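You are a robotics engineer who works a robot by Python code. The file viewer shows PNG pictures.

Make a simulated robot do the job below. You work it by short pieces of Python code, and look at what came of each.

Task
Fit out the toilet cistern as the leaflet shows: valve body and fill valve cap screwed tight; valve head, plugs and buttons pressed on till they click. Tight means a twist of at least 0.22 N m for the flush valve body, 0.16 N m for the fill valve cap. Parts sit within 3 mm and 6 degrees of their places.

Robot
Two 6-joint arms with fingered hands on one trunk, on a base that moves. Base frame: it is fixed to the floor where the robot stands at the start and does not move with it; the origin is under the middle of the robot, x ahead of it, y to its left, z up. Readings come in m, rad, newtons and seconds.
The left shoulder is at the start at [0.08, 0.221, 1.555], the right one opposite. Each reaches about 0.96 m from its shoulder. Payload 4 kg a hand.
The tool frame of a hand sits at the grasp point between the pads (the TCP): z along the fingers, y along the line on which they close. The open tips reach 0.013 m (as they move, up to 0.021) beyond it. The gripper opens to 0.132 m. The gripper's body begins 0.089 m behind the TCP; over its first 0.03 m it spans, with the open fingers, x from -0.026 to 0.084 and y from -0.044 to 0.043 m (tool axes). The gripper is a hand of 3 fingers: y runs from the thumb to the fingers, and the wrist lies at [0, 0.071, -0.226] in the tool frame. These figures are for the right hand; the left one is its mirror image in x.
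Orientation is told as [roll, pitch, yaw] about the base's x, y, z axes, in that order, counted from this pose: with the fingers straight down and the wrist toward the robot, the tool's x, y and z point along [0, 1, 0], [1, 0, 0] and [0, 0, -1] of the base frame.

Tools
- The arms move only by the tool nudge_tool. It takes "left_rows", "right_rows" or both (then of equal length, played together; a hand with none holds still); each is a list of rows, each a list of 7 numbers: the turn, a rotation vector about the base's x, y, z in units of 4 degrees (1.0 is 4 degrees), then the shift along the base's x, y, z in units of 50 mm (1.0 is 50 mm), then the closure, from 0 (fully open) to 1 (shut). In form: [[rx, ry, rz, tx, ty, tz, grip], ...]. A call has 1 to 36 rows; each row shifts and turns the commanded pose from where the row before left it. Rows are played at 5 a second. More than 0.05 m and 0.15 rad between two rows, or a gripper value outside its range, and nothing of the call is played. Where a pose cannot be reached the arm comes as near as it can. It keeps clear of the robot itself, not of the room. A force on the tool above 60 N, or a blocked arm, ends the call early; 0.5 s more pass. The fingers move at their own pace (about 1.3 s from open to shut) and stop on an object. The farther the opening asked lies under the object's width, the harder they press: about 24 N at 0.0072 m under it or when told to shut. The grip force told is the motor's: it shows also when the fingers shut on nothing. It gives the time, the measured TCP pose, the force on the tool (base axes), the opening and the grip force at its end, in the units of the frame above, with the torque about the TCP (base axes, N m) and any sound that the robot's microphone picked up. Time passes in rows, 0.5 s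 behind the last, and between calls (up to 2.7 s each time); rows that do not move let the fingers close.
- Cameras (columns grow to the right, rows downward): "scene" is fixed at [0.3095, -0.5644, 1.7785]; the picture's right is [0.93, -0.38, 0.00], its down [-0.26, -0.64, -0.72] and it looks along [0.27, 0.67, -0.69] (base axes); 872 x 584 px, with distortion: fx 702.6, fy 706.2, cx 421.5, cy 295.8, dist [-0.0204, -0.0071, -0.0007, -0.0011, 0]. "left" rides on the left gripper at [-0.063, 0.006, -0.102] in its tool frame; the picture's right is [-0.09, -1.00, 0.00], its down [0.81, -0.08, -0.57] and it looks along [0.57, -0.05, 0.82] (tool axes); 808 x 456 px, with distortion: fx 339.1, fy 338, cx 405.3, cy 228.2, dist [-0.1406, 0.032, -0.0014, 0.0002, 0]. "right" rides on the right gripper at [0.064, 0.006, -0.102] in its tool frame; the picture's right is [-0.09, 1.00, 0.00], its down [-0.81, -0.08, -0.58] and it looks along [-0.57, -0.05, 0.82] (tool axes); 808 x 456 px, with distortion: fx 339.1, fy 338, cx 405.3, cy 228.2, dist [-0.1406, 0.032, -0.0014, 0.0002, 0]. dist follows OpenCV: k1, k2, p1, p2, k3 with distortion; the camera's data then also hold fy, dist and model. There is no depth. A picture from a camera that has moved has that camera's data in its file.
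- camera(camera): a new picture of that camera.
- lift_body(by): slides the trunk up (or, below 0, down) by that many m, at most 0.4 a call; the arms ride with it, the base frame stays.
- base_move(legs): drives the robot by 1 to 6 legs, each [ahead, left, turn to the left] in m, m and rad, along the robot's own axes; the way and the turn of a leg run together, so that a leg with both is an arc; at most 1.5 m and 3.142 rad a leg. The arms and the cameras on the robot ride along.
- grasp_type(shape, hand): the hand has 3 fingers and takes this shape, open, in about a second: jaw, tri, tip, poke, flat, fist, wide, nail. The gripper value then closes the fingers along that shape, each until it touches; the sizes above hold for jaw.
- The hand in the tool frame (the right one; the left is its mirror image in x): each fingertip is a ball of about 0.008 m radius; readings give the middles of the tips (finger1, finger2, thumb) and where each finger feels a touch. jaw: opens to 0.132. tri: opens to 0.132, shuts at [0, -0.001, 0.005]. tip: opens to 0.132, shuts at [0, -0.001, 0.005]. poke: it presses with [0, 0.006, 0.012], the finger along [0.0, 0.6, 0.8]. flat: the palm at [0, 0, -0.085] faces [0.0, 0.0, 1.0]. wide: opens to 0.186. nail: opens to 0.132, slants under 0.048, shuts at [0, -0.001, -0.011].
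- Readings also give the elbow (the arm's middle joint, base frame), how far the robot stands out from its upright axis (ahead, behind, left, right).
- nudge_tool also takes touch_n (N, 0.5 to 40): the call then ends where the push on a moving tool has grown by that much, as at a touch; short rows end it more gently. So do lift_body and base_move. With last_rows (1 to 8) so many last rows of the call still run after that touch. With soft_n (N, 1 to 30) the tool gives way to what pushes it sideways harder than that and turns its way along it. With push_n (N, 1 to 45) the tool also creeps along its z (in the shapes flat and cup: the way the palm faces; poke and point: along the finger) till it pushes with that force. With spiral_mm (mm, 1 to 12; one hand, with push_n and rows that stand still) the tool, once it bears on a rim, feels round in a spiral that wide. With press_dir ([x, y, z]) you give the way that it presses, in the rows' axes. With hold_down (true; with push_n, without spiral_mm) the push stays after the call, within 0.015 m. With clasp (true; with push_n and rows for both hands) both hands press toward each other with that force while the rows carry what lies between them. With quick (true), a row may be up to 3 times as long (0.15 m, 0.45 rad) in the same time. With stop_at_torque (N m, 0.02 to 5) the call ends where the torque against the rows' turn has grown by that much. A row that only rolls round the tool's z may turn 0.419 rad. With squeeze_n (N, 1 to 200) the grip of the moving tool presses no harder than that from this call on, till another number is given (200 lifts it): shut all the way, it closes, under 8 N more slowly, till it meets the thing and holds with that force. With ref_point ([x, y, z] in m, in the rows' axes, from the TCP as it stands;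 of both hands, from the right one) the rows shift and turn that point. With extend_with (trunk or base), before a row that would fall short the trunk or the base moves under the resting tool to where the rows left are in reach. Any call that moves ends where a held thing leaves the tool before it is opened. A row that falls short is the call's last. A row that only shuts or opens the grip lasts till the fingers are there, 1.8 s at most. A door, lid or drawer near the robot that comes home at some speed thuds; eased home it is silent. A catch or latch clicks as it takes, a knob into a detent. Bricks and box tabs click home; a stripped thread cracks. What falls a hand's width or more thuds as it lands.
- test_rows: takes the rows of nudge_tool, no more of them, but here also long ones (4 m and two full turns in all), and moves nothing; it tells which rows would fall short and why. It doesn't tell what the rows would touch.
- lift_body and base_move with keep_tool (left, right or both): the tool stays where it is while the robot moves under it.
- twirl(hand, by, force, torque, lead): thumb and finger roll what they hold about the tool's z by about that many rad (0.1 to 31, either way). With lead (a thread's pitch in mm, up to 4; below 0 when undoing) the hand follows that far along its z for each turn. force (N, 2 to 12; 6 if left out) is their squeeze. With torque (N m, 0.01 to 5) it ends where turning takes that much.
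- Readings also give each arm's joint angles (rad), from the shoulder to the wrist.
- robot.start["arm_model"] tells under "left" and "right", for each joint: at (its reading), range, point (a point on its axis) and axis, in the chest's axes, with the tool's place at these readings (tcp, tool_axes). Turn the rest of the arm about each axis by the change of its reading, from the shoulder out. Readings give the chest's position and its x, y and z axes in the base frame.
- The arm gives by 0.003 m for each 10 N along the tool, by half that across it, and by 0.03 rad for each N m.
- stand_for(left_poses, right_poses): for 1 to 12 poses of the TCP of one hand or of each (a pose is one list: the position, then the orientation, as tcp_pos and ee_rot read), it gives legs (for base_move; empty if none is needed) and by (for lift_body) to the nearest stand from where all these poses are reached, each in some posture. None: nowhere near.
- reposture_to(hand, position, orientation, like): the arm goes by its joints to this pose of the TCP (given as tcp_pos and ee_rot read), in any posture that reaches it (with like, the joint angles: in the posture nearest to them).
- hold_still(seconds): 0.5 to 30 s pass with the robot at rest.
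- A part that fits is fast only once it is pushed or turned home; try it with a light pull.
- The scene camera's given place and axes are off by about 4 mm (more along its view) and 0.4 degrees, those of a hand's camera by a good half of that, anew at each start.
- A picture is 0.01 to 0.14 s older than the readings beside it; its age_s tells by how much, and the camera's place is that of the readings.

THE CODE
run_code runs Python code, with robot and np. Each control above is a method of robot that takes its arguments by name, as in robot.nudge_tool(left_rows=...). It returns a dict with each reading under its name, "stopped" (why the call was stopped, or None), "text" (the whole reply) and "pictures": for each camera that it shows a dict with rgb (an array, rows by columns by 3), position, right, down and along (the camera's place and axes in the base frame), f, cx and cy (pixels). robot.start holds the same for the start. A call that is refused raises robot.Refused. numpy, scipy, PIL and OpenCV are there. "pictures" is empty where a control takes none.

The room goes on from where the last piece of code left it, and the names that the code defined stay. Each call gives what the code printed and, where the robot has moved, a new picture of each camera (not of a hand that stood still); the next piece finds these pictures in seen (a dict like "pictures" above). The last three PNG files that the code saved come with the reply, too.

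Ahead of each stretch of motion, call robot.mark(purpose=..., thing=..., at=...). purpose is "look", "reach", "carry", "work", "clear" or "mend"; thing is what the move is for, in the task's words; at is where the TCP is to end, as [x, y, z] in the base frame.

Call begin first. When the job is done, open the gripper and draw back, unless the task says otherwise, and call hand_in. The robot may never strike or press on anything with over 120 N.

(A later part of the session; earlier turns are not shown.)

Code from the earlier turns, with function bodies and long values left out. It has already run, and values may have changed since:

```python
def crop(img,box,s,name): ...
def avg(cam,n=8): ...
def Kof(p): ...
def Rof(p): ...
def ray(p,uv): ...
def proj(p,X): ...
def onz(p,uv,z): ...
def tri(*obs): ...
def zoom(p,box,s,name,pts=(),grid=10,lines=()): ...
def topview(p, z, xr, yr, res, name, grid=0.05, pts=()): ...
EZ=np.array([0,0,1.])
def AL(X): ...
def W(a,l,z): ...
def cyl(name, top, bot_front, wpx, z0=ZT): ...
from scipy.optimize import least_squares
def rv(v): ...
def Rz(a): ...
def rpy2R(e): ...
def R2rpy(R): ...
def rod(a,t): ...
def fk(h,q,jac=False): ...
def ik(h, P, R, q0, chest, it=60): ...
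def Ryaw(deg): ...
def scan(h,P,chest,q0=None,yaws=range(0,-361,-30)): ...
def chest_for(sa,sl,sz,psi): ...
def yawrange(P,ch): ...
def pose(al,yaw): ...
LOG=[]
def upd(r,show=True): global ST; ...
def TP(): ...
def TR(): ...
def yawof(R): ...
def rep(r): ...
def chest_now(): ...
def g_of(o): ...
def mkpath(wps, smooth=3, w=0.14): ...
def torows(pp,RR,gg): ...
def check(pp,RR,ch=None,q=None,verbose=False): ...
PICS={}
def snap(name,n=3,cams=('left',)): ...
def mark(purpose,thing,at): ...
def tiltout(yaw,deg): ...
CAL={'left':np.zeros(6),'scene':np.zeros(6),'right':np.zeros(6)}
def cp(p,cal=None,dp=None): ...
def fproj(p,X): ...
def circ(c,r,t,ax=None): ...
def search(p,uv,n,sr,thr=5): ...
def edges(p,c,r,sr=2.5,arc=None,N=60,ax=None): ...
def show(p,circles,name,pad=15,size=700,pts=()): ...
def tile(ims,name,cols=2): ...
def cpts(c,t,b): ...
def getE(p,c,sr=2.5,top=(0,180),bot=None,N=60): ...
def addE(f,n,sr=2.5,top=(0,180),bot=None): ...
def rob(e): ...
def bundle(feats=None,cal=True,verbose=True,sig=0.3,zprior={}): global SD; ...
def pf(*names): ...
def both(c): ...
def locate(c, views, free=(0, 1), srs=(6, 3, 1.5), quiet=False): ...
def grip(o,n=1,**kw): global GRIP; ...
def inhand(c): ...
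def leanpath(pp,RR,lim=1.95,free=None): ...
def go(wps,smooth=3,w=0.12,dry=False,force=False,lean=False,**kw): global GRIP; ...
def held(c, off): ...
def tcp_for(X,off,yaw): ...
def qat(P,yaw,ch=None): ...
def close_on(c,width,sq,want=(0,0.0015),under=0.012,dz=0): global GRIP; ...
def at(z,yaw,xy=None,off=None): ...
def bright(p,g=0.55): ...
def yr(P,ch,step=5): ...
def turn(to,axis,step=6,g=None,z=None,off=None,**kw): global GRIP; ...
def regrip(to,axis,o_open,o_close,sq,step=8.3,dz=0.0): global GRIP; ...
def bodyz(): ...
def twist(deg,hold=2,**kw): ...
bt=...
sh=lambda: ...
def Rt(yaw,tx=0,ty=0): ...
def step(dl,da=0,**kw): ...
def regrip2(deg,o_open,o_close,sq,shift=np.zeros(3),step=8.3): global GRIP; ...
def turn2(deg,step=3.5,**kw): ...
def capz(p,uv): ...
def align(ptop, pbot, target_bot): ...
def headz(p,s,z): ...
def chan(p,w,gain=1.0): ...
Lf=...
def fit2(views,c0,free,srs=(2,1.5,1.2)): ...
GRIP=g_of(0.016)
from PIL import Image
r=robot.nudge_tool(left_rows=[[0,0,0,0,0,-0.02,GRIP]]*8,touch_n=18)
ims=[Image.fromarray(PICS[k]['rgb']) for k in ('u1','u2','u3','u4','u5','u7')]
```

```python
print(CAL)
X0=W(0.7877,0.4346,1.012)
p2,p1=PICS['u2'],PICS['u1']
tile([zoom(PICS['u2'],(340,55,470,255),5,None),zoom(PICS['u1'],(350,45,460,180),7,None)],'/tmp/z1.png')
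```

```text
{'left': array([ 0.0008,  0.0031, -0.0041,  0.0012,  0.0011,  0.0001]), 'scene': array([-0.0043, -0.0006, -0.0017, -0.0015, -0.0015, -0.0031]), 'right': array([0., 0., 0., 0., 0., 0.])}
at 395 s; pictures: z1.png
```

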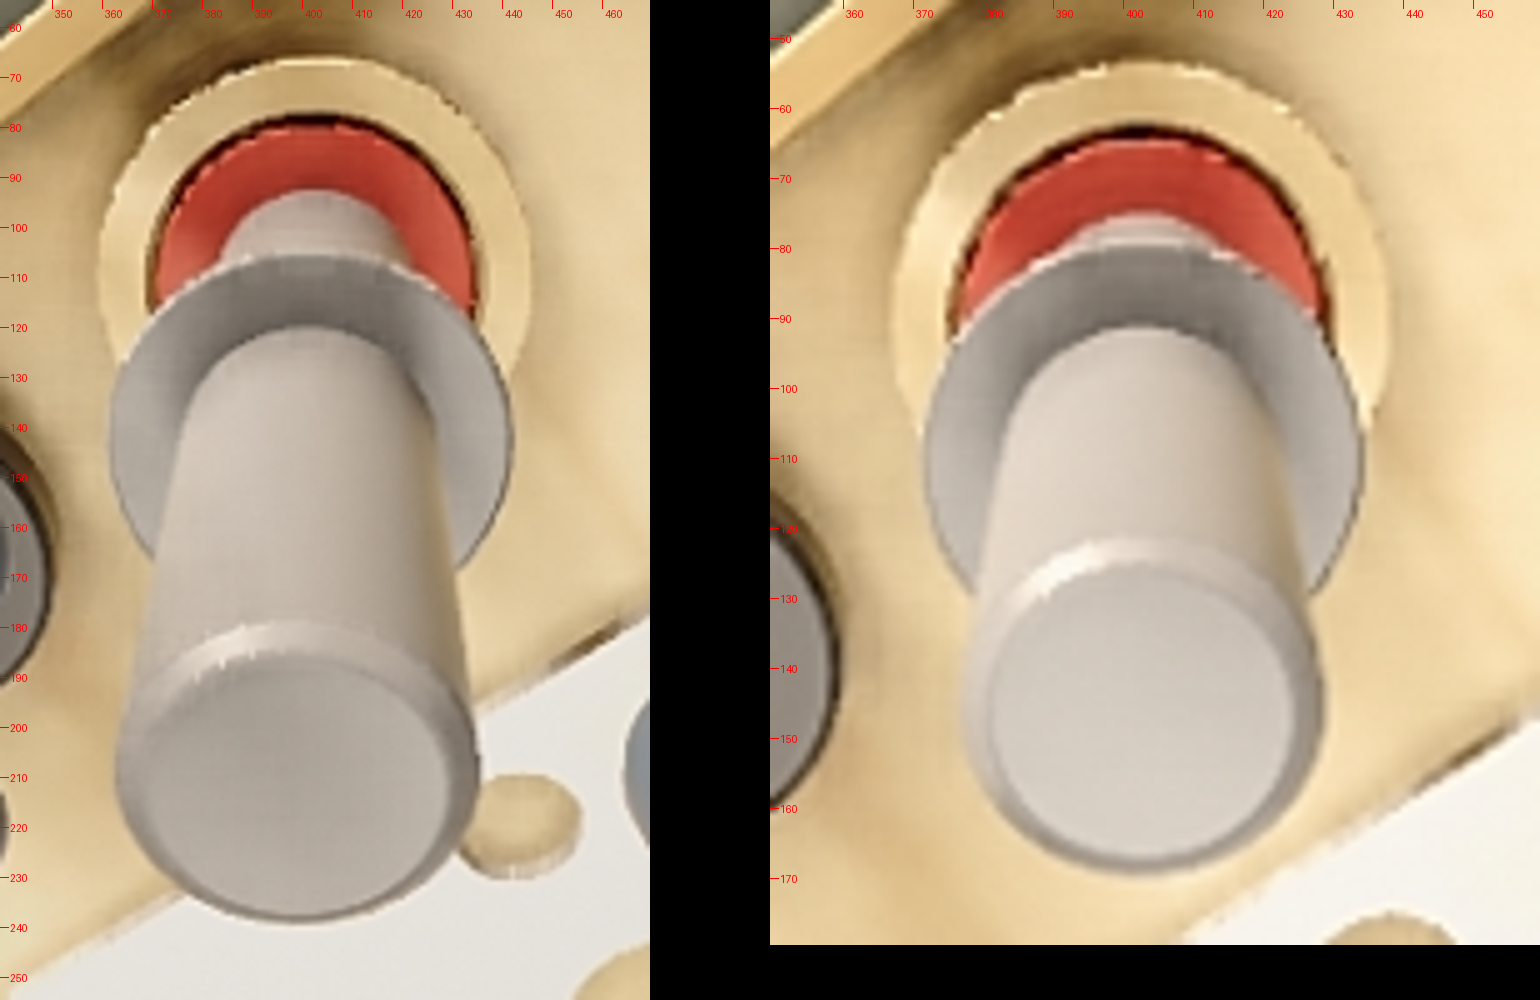

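```python
q1,q2=cp(PICS['u1']),cp(PICS['u2'])
for nm,a,b in [('chamfer low',(402.5,121.2),(398.5,178.5)),('top near',(402.5,124.7),(398.5,185.3)),('top far',(402.5,167.2),(398.5,237.8)),('junction',(402.2,91.2),(401,119.6)),('collar outer',(402.3,79.5),(401,105.5)),('red junction',(402.5,75),(401.8,92.2)),('red outer',(402.5,64.2),(401.8,79.5))]:
    X,e=tri((q1,a),(q2,b)); print(nm,AL(X),e)
ctop=locate([*W(0.7877,0.4346,1.012),0.0109,0.01],[(PICS['u2'],dict(top=(0,180))),(PICS['u1'],dict(top=(0,180)))],free=(0,1,2,3),srs=(1.5,1.2))
tile([zoom(PICS['h1'],(350,80,460,200),6,None),zoom(PICS['h2'],(330,105,465,260),5,None),zoom(PICS['h6'],(335,55,475,230),4.5,None),zoom(PICS['h7'],(320,50,480,270),3.5,None)],'/tmp/z1.png')
```

```text
chamfer low [0.7905 0.4437 1.0053] [array([0.3, 0. ]), array([-0.5, -0.1])]
top near [0.7903 0.4433 1.0096] [array([0.4, 0. ]), array([-0.6, -0.1])]
top far [0.7773 0.425  1.0098] [array([0.4, 0. ]), array([-0.6, -0. ])]
junction [0.7897 0.443  0.9342] [array([0.3, 0. ]), array([-0.4, -0.1])]
collar outer [0.7945 0.4496 0.9363] [array([0.3, 0. ]), array([-0.3, -0.1])]
red junction [0.7892 0.4425 0.869 ] [array([-0.1, -0. ]), array([0.1, 0. ])]
red outer [0.7944 0.4499 0.8712] [array([-0.1, -0. ]), array([0.1, 0. ])]
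loc [0.7868 0.4343 1.0114] d 22.1 h 10.0 n 57 med 0.59
at 395 s; pictures: z1.png
```

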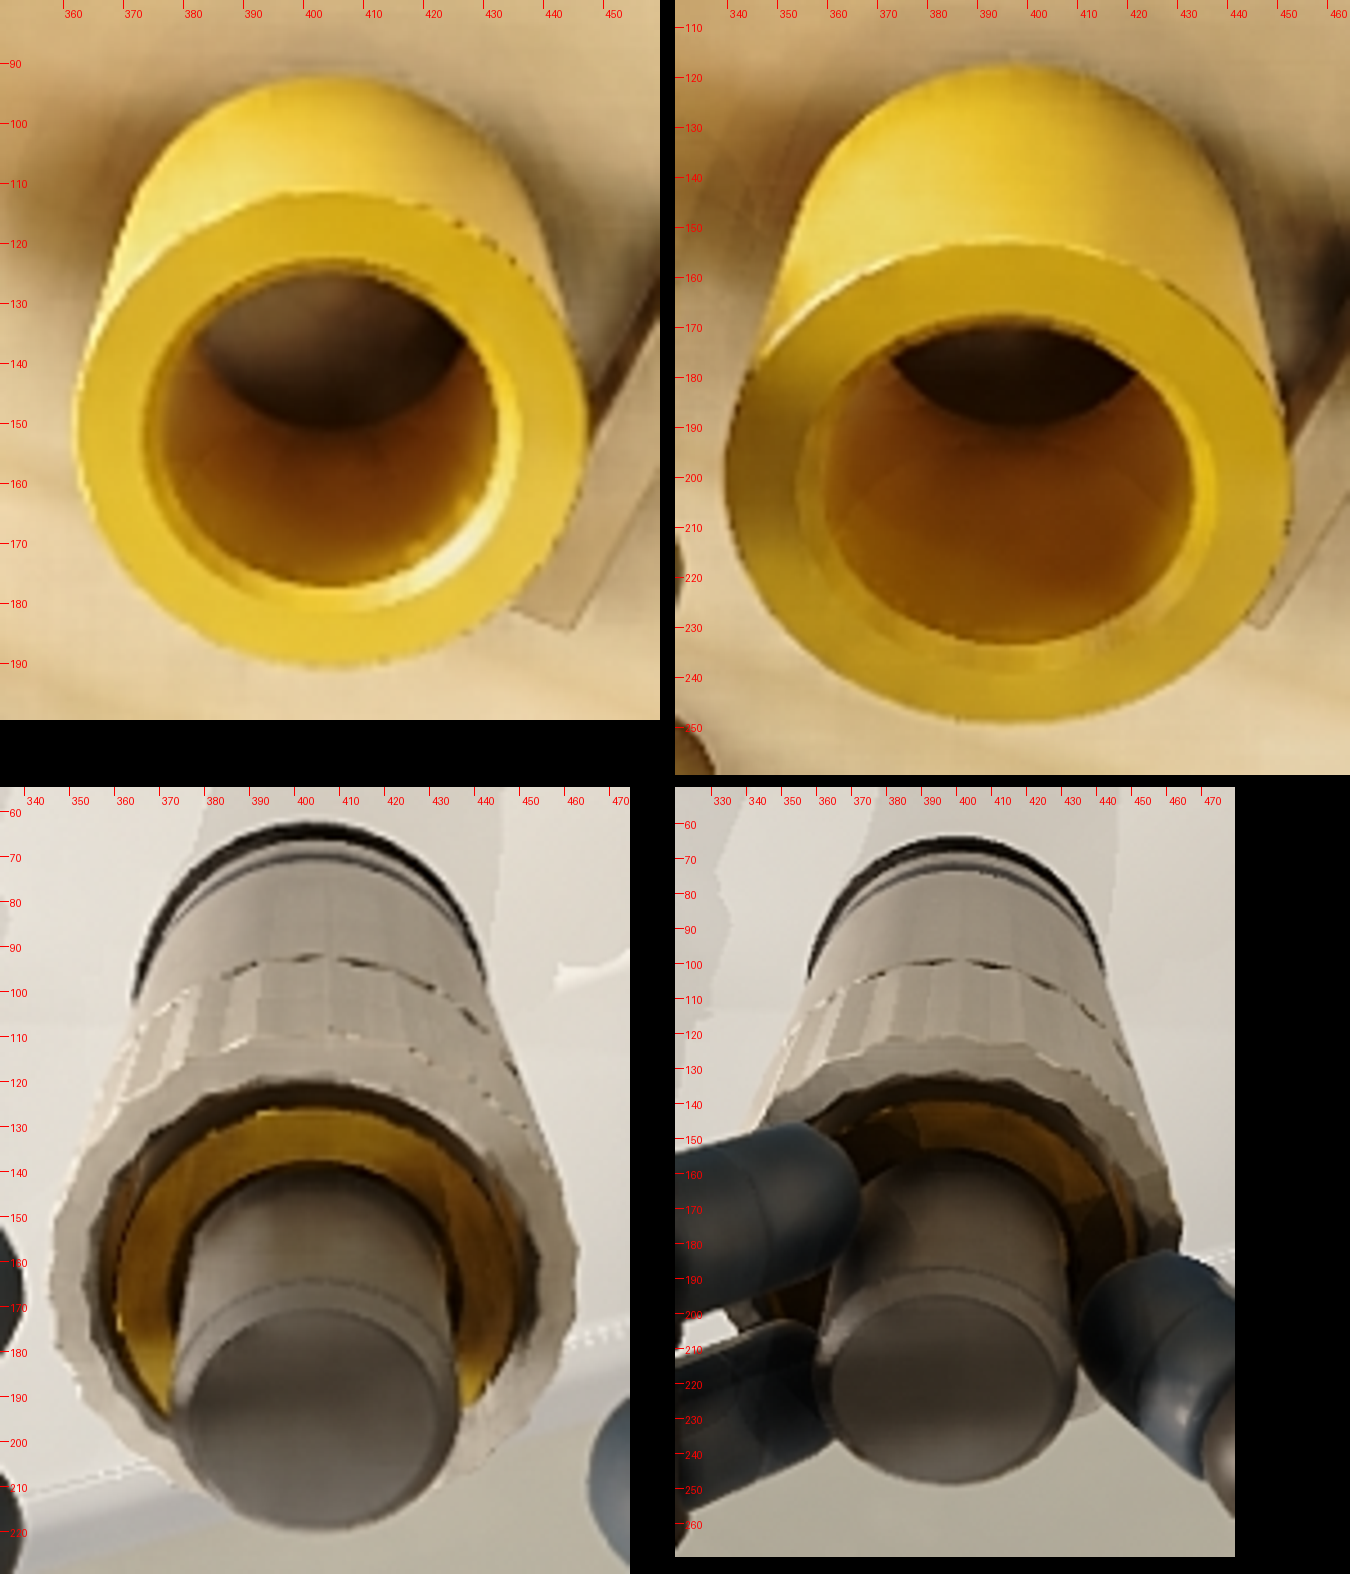

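```python
print(set(l2.split(':')[0] for l in LOG for l2 in l['text'].split('\n')))
def zline(q,uv,xy):
    # height where the ray passes the vertical line at xy
    d=ray(q,uv); o=np.array(q['position']); t=np.dot(np.array(xy[:2])-o[:2],d[:2])/np.dot(d[:2],d[:2]); return o[2]+t*d[2]
for nm,pts in (('u2',dict(ch=(398.5,178.5),j=(401,119.6),rj=(401.8,92.2))),('u1',dict(ch=(402.5,121.2),j=(402.2,91.2),rj=(402.5,75)))):
    p=PICS[nm]; q=cp(p)
    c=locate([*W(0.7868,0.4343,1.012),0.011,0.01],[(p,dict(top=(0,180)))],free=(0,1,3),srs=(3,1.5,1.2))
    u=np.array(q['position'])[:2]-c[:2]; u/=np.linalg.norm(u)
    for R in (0.01285,c[3]+0.0018):
        print(nm,'R',R,{k:round(zline(q,v,c[:2]+R*u),4) for k,v in pts.items()})
    # collar outer circle, free radius and height on the same axis
    cc=locate([c[0],c[1],0.952,0.0205,0.01],[(p,dict(top=(0,110)))],free=(2,3),srs=(4,2,1.2))
    cj=locate([c[0],c[1],0.952,0.01285,0.01],[(p,dict(top=(0,70)))],free=(2,3),srs=(4,2,1.2))
    if nm=='u2': show(p,[c,cc,cj],'/tmp/z1.png')
```

```text
{'trunk travel left (down, up)', 'stopped in row 12 (left hand)', 'chest position', 'left_fingertips', 'right_opening', 'stopped in row 15 (left hand)', 'right_elbow', 'left_shape', 'stands out', 'robot x, y, heading', 'right_grip_force', 'left_elbow', 'right_mean force', 'right_joint angles', 'left_opening', 'time', 'right_fingertips', 'stopped in row 14 (left hand)', 'left_moment', 'stopped in row 9 (left hand)', 'right_shape', 'stopped in row 21 (left hand)', 'left_tcp_pos', 'left_force', 'left_touch', 'stopped in row 8 (left hand)', 'chest axes', 'stopped in row 29 (left hand)', 'left_ee_rot', 'right_moment', 'stopped in row 23 (left hand)', 'left_mean force', 'left_joint angles', 'right_force', "left joints allow a turn about the tool's z of",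 'right_tcp_pos', 'left_grip_force', 'right_ee_rot'}
loc [0.7863 0.4349 1.012 ] d 23.3 h 10.0 n 44 med 0.54
u2 R 0.01285 {'ch': np.float64(1.0118), 'j': np.float64(0.9482), 'rj': np.float64(0.8909)}
u2 R 0.013458553073744503 {'ch': np.float64(1.013), 'j': np.float64(0.9501), 'rj': np.float64(0.8935)}
loc [0.7863 0.4349 0.9518] d 42.5 h 10.0 n 30 med 0.42
loc [0.7863 0.4349 0.9454] d 23.3 h 10.0 n 14 med 0.42
loc [0.7855 0.4346 1.012 ] d 23.7 h 10.0 n 55 med 0.39
u1 R 0.01285 {'ch': np.float64(1.0136), 'j': np.float64(0.9506), 'rj': np.float64(0.894)}
u1 R 0.013628967644877501 {'ch': np.float64(1.0162), 'j': np.float64(0.9542), 'rj': np.float64(0.8984)}
loc [0.7855 0.4346 0.955 ] d 42.3 h 10.0 n 26 med 0.25
loc [0.7855 0.4346 0.9479] d 24.3 h 10.0 n 15 med 0.50
at 395 s; pictures: z1.png
```

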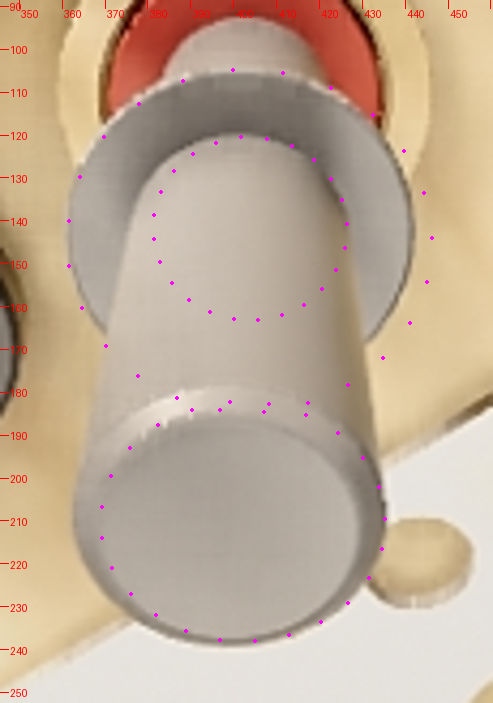

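```python
TT=np.linspace(0,2*np.pi,721)
def cdist(q,c,r,uv,ax=None):
    ax=EZ if ax is None else ax
    e1=np.cross(ax,[1,0,0]); e1/=np.linalg.norm(e1); e2=np.cross(ax,e1)
    P=fproj(q,np.array(c)+r*(np.outer(np.cos(TT),e1)+np.outer(np.sin(TT),e2))); cen=P.mean(0); out=[]
    for u in np.atleast_2d(uv):
        d=np.linalg.norm(P-u,axis=1); i=d[:-1].argmin(); t=P[i+1]-P[i-1 if i else -2]; n=np.array([t[1],-t[0]]); n/=np.linalg.norm(n); n*=np.sign(n@(P[i]-cen)); out.append((u-P[i])@n)
    return np.array(out)
U2=dict(top=[(367.5,212.5),(429.3,212.5),(398.5,185.5),(398.5,237.9)],ch=[(362.1,208.5),(435.5,207.5),(398.5,178.5)],j=[(401.1,119.7)],co=[(361.3,141.5),(442.1,142.5),(401.5,105.7)],red=[(370.5,112.5),(434.3,111.5),(402,79.7)],rj=[(401.8,92.5)])
f7=lambda X,Y:(350+(X-770)/7-.5,45+Y/7-.5)
U1=dict(top=[f7(992,715),f7(1294,710),f7(1143,562),f7(1143,858)],ch=[f7(962,700),f7(1325,700),f7(1143,537)],j=[f7(1140,327)],co=[f7(923,465),f7(1364,460),f7(1140,246)],red=[f7(957,315),f7(1323,312),f7(1140,138)],rj=[f7(1140,214)])
for nm,U in (('u2',U2),('u1',U1)):
  q=cp(PICS[nm])
  for tl in (0,1):
    def res(v):
        x,y,r1,R,c,D,Rc,D2,Rr=v[:9]; ax=np.array([v[9]*tl,v[10]*tl,1]); ax/=np.linalg.norm(ax); T=np.array([x,y,1.012])
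        return np.r_[cdist(q,T,r1,U['top'],ax),cdist(q,T-c*ax,R,U['ch'],ax),cdist(q,T-D*ax,R,U['j'],ax),cdist(q,T-D*ax,Rc,U['co'],ax),cdist(q,T-D2*ax,Rr,U['red'],ax),cdist(q,T-D2*ax,R,U['rj'],ax),v[9:]*0.01]
    s=least_squares(res,[*W(0.7868,0.4343,1)[:2],.011,.0128,.002,.06,.02,.118,.02,0,0],x_scale=1e-3,diff_step=None)
    print(nm,tl,'r1,R,c,D,Rc,D2,Rr',(s.x[2:9]*1e3).round(1),'tilt',np.degrees(s.x[9:]).round(2),'rms',np.std(s.fun).round(2))
f6=lambda X,Y:(350+X/6-.5,80+Y/6-.5); f5=lambda X,Y:(330+(X-675)/5-.5,105+Y/5-.5)
for nm,U in (('h1',dict(top=[f6(73,425),f6(588,425),f6(330,192),f6(330,668)],bot=[f6(330,76)],ib=[f6(330,431)],it=[f6(160,430),f6(500,430),f6(330,587)])),('h2',dict(top=[f5(724,480),f5(1290,480),f5(1005,240),f5(1005,722)],bot=[f5(1010,64)],ib=[f5(1013,425)],it=[f5(824,490),f5(1192,490),f5(1008,646)]))):
    q=cp(PICS[nm])
    def res(v):
        x,y,z,R,ri,c=v; T=np.array([x,y,z]); B=np.array([x,y,0.889])
        return np.r_[cdist(q,T,R,U['top']),cdist(q,B,R,U['bot']),cdist(q,B+c*EZ,ri,U['ib']),cdist(q,T-c*EZ,ri,U['it'])]
    s=least_squares(res,[*W(0.622,0.045,1)[:2],.926,.02,.0135,.0015],x_scale=1e-3); print(nm,'h',(s.x[2]-.889)*1e3,(s.x[3:]*1e3).round(1),np.std(s.fun).round(2))
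```

```text
u2 0 r1,R,c,D,Rc,D2,Rr [ 10.9  13.1   1.   64.1  20.5 122.4  21. ] tilt [0. 0.] rms 0.28
u2 1 r1,R,c,D,Rc,D2,Rr [ 11.   13.1   1.1  63.2  20.4 120.   20.8] tilt [-0.09 -0.3 ] rms 0.27
u1 0 r1,R,c,D,Rc,D2,Rr [ 10.8  12.8  -0.1  62.4  20.4 120.5  20.9] tilt [0. 0.] rms 0.29
u1 1 r1,R,c,D,Rc,D2,Rr [ 10.8  12.8  -0.2  62.6  20.4 121.2  20.9] tilt [0.16 0.02] rms 0.26
h1 h 37.63634363319967 [20.  13.4  1.9] 0.17
h2 h 36.99065787206912 [20.1 13.2  1.1] 0.27
at 395 s; pictures: none, as the robot has not moved
```

```python
zoom(bright(PICS['h6'],0.6),(340,100,470,225),11,'/tmp/z1.png')
zoom(bright(PICS['u7'],0.6),(350,60,460,185),11,'/tmp/z2.png')
```

```text
at 395 s; pictures: z1.png, z2.png
```

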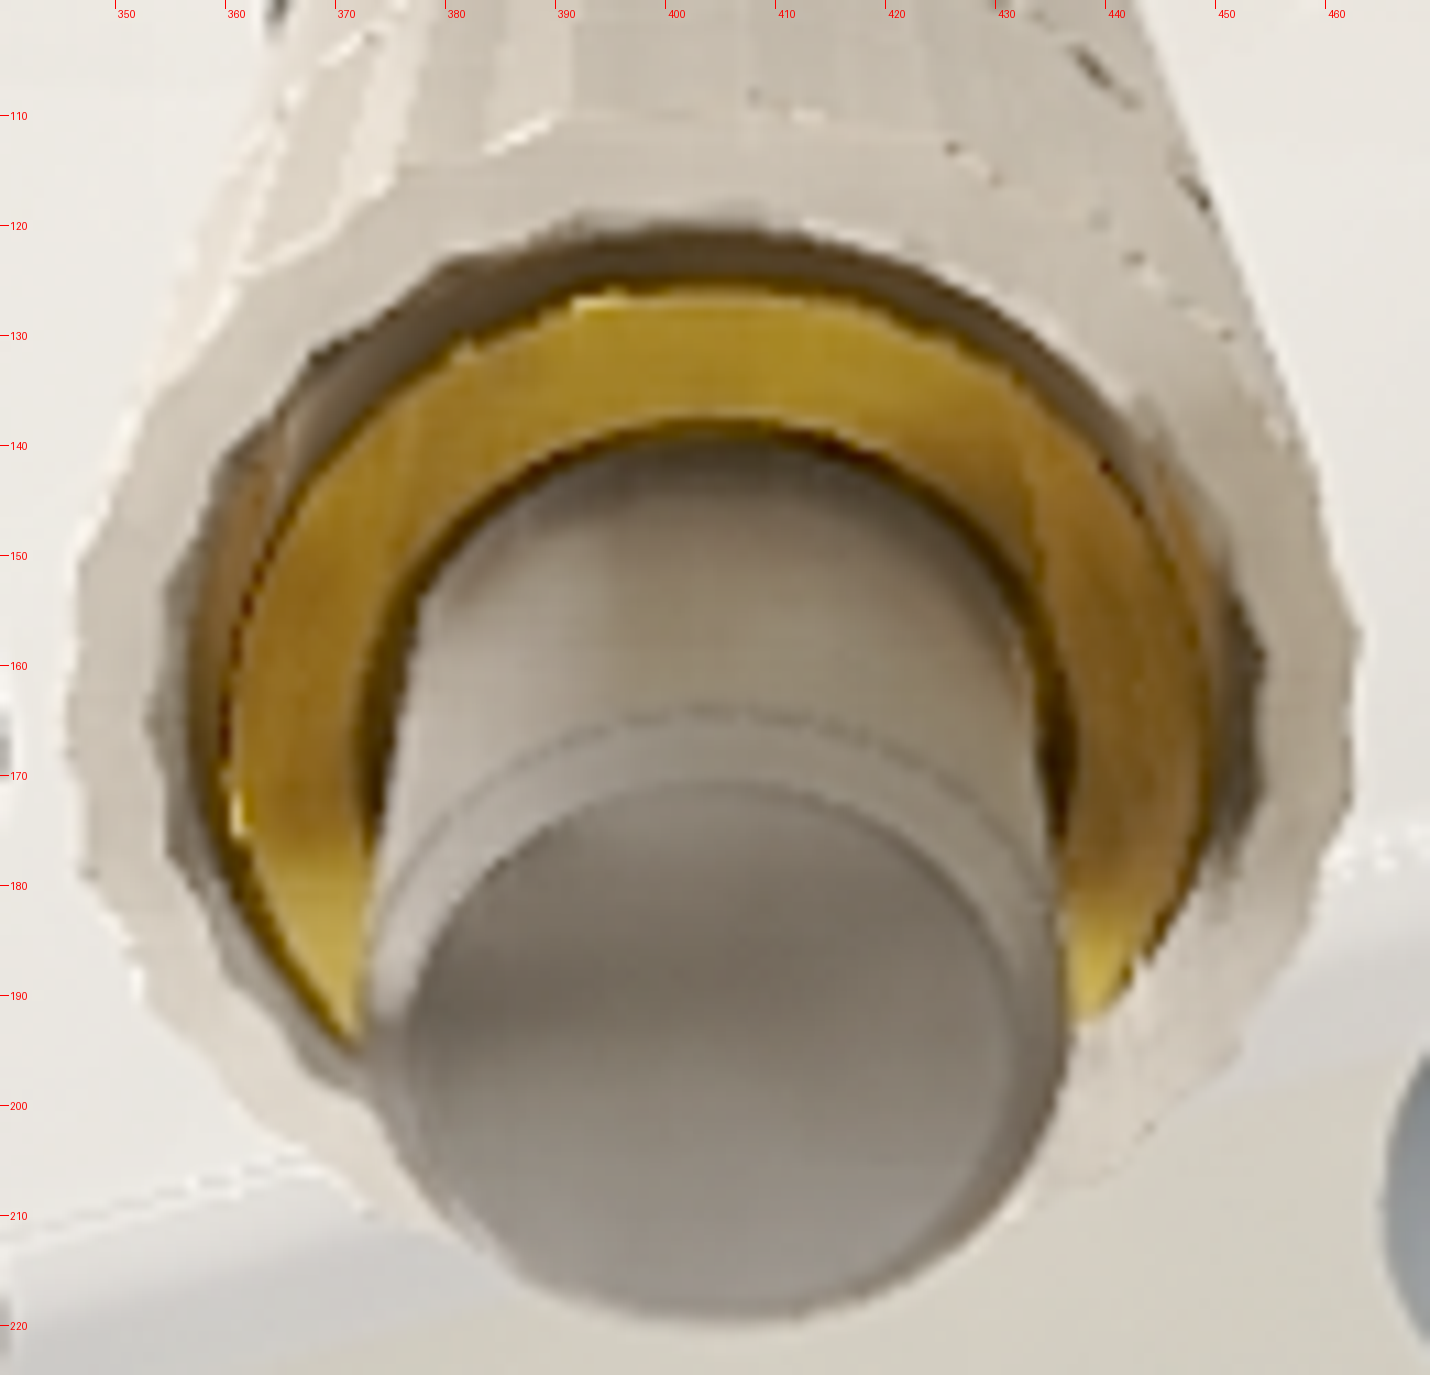

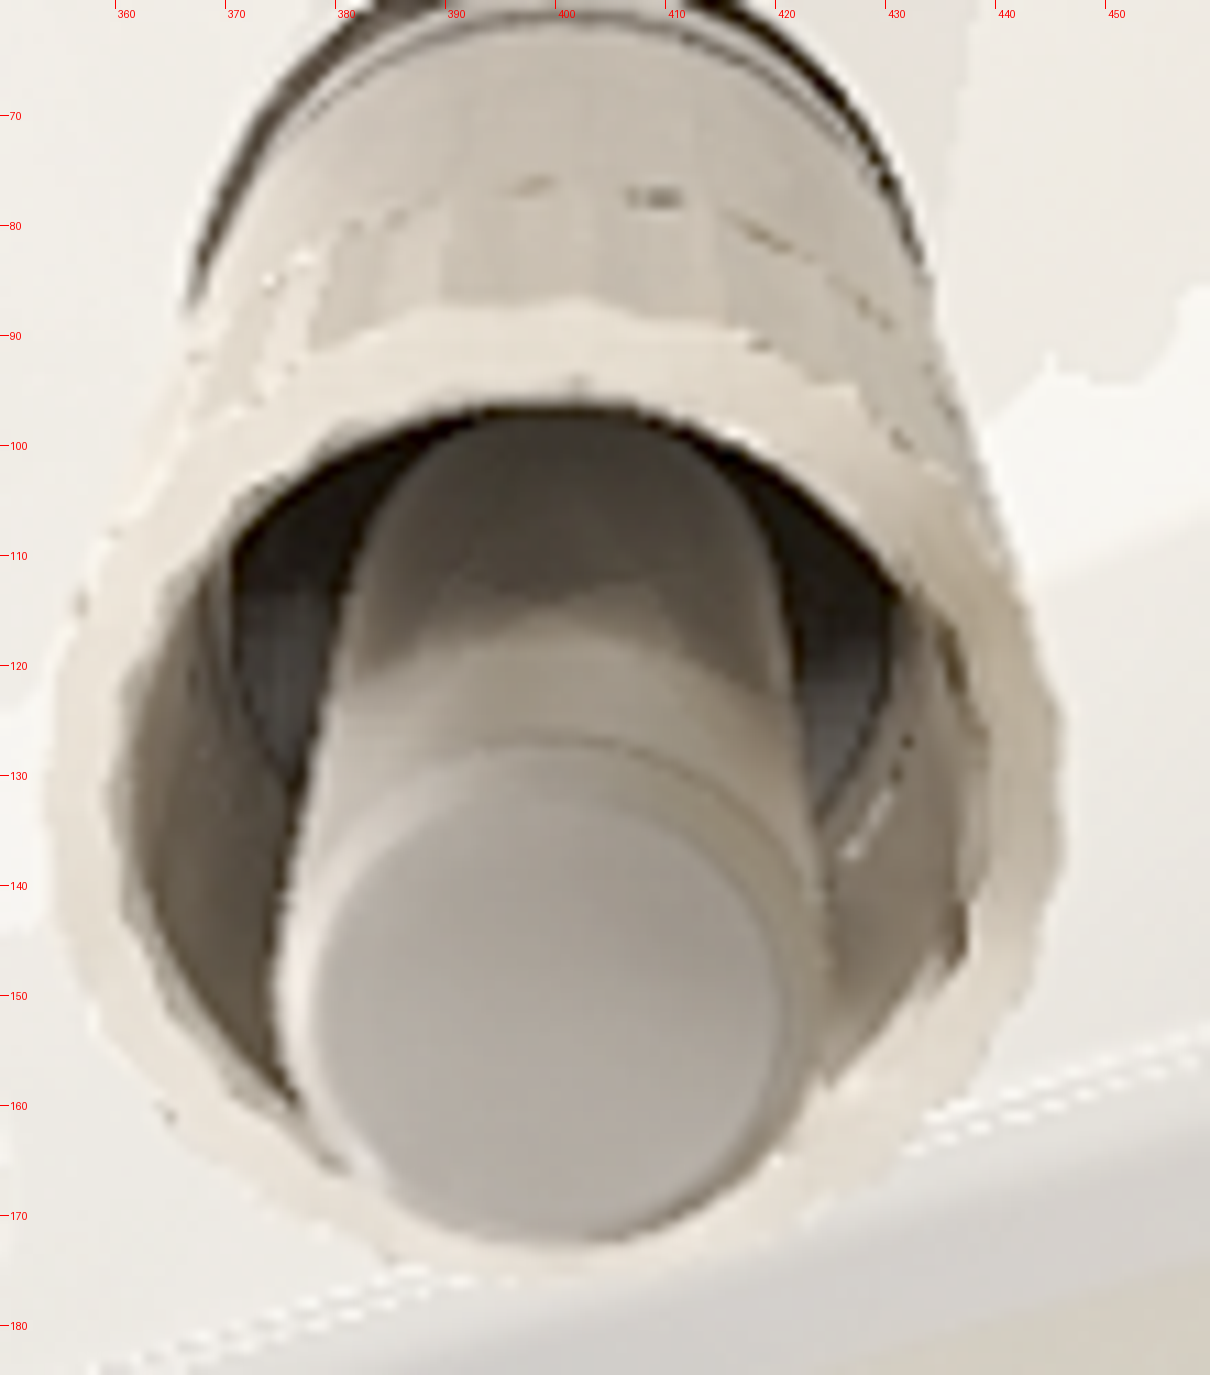

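```python
f11=lambda X,Y:(340+X/11-.5,100+Y/11-.5)
q=cp(PICS['h6'])
H=dict(top=[f11(405,1050),f11(1015,1050),f11(715,783),f11(715,1312)],ch=[f11(360,1020),f11(1075,1020),f11(715,712)],
 ho=[f11(228,740),f11(1212,740),f11(715,284),f11(355,1045),f11(1118,1005),f11(360,420),f11(1060,410)],hi=[f11(355,750),f11(1080,750),f11(715,417)],
 bi=[f11(155,730),f11(1265,720),f11(710,222),f11(330,1090)],bo=[f11(72,720),f11(1355,720),f11(715,108),f11(345,1205),f11(1130,1140)])
def res(v):
    x,y,z,c,dh,hx,hy,ri,bx,by,bz,rbi,rbo=v; T=np.array([x,y,z])
    return np.r_[cdist(q,T,.0109,H['top']),cdist(q,T-c*EZ,.0129,H['ch']),cdist(q,T+[hx,hy,-dh],.02005,H['ho']),cdist(q,T+[hx,hy,-dh],ri,H['hi']),cdist(q,[bx,by,bz],rbi,H['bi']),cdist(q,[bx,by,bz],rbo,H['bo']),hx/0.0004*.3,hy/0.0004*.3,(bx-x)/0.0006*.3,(by-y)/0.0006*.3]
s=least_squares(res,[bt[0],bt[1],1.052,.002,.021,0,0,.0147,bt[0],bt[1],1.03,.022,.026],x_scale=1e-3)
v=s.x; print('tube top',AL(v[:3]),'c %.1f head below tube top %.1f'%(v[3]*1e3,v[4]*1e3),'off',v[5:7]*1e3,'ri',v[7]*1e3,'body',AL(v[8:11]),v[11:]*1e3,'rms',np.std(s.fun))
print('head top z',v[2]-v[4],'body',v[10])
tile([zoom(PICS['h6_scene'],(545,400,625,510),7,None),zoom(PICS['u7_scene'],(545,400,625,510),7,None)],'/tmp/z1.png')
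Image.fromarray(Lf).crop((1420,230,1760,550)).resize((1020,960),Image.BICUBIC).save('/tmp/l5.png')
Image.fromarray(Lf).crop((30,650,380,960)).resize((1050,930),Image.BICUBIC).save('/tmp/l6.png')
```

```text
tube top [ 0.5969 -0.4002  1.0561] c 1.3 head below tube top 22.8 off [0.7839 0.0126] ri 14.744875975570581 body [ 0.597  -0.3999  1.031 ] [22.7899 26.6221] rms 0.4095897889158969
head top z 1.0333595039895818 body 1.030958226872892
at 395 s; pictures: z1.png, l5.png, l6.png
```

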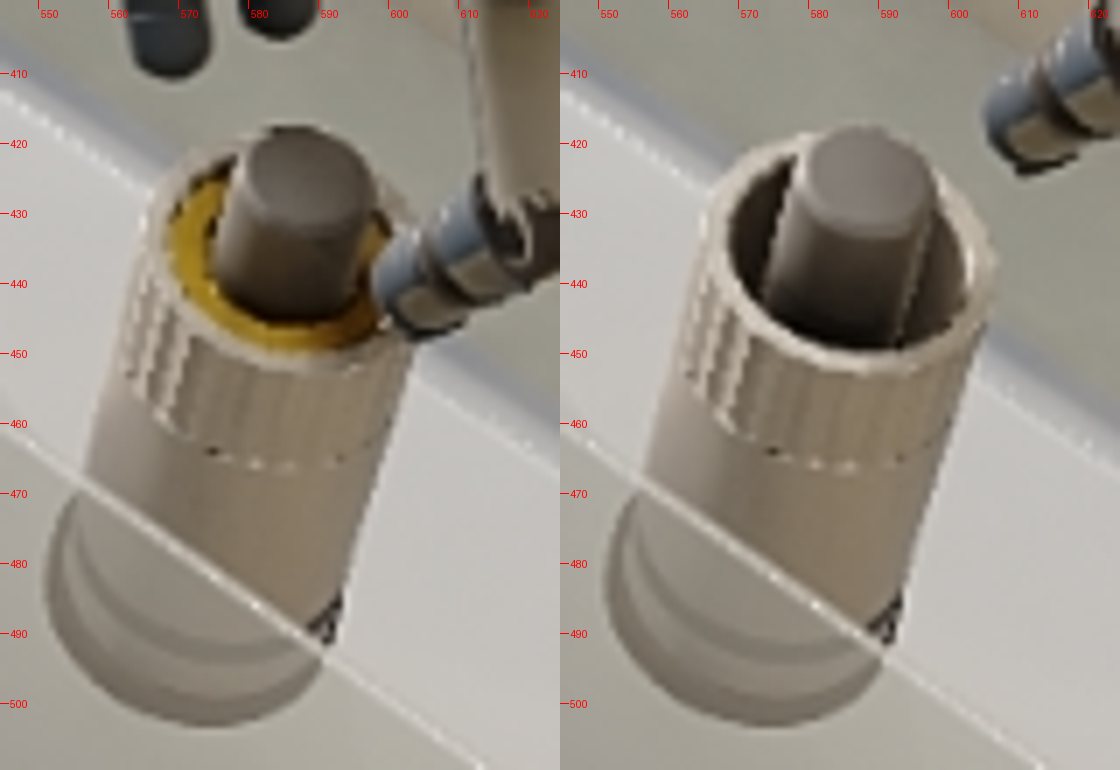

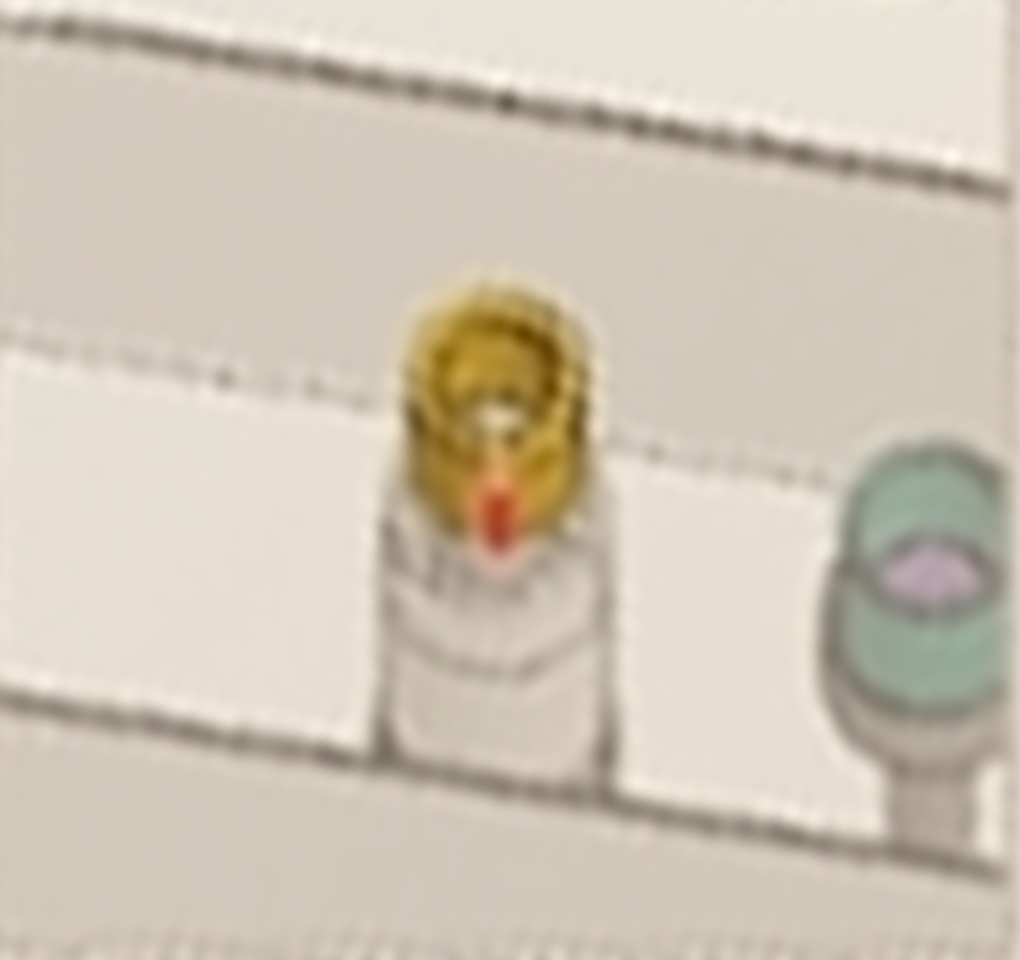

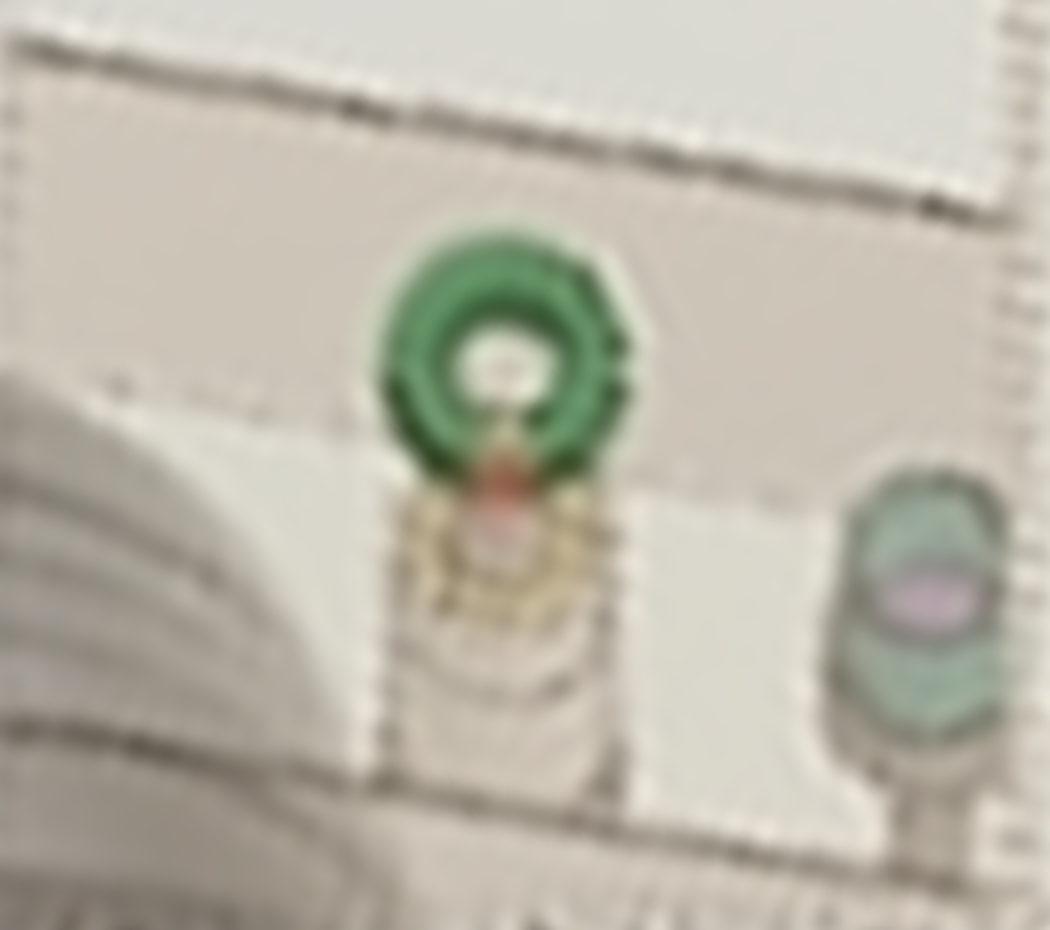

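```python
zoom(bright(PICS['h7'],0.5),(325,110,475,260),9,'/tmp/z1.png')
zoom(bright(PICS['v2'],0.5),(325,110,475,260),9,'/tmp/z2.png')
tile([zoom(bright(PICS[k],0.7),(555,410,615,470),10,None) for k in ('h6_scene','h7_scene','v1_scene','v2_scene')],'/tmp/z3.png')
```

```text
at 395 s; pictures: z1.png, z2.png, z3.png
```

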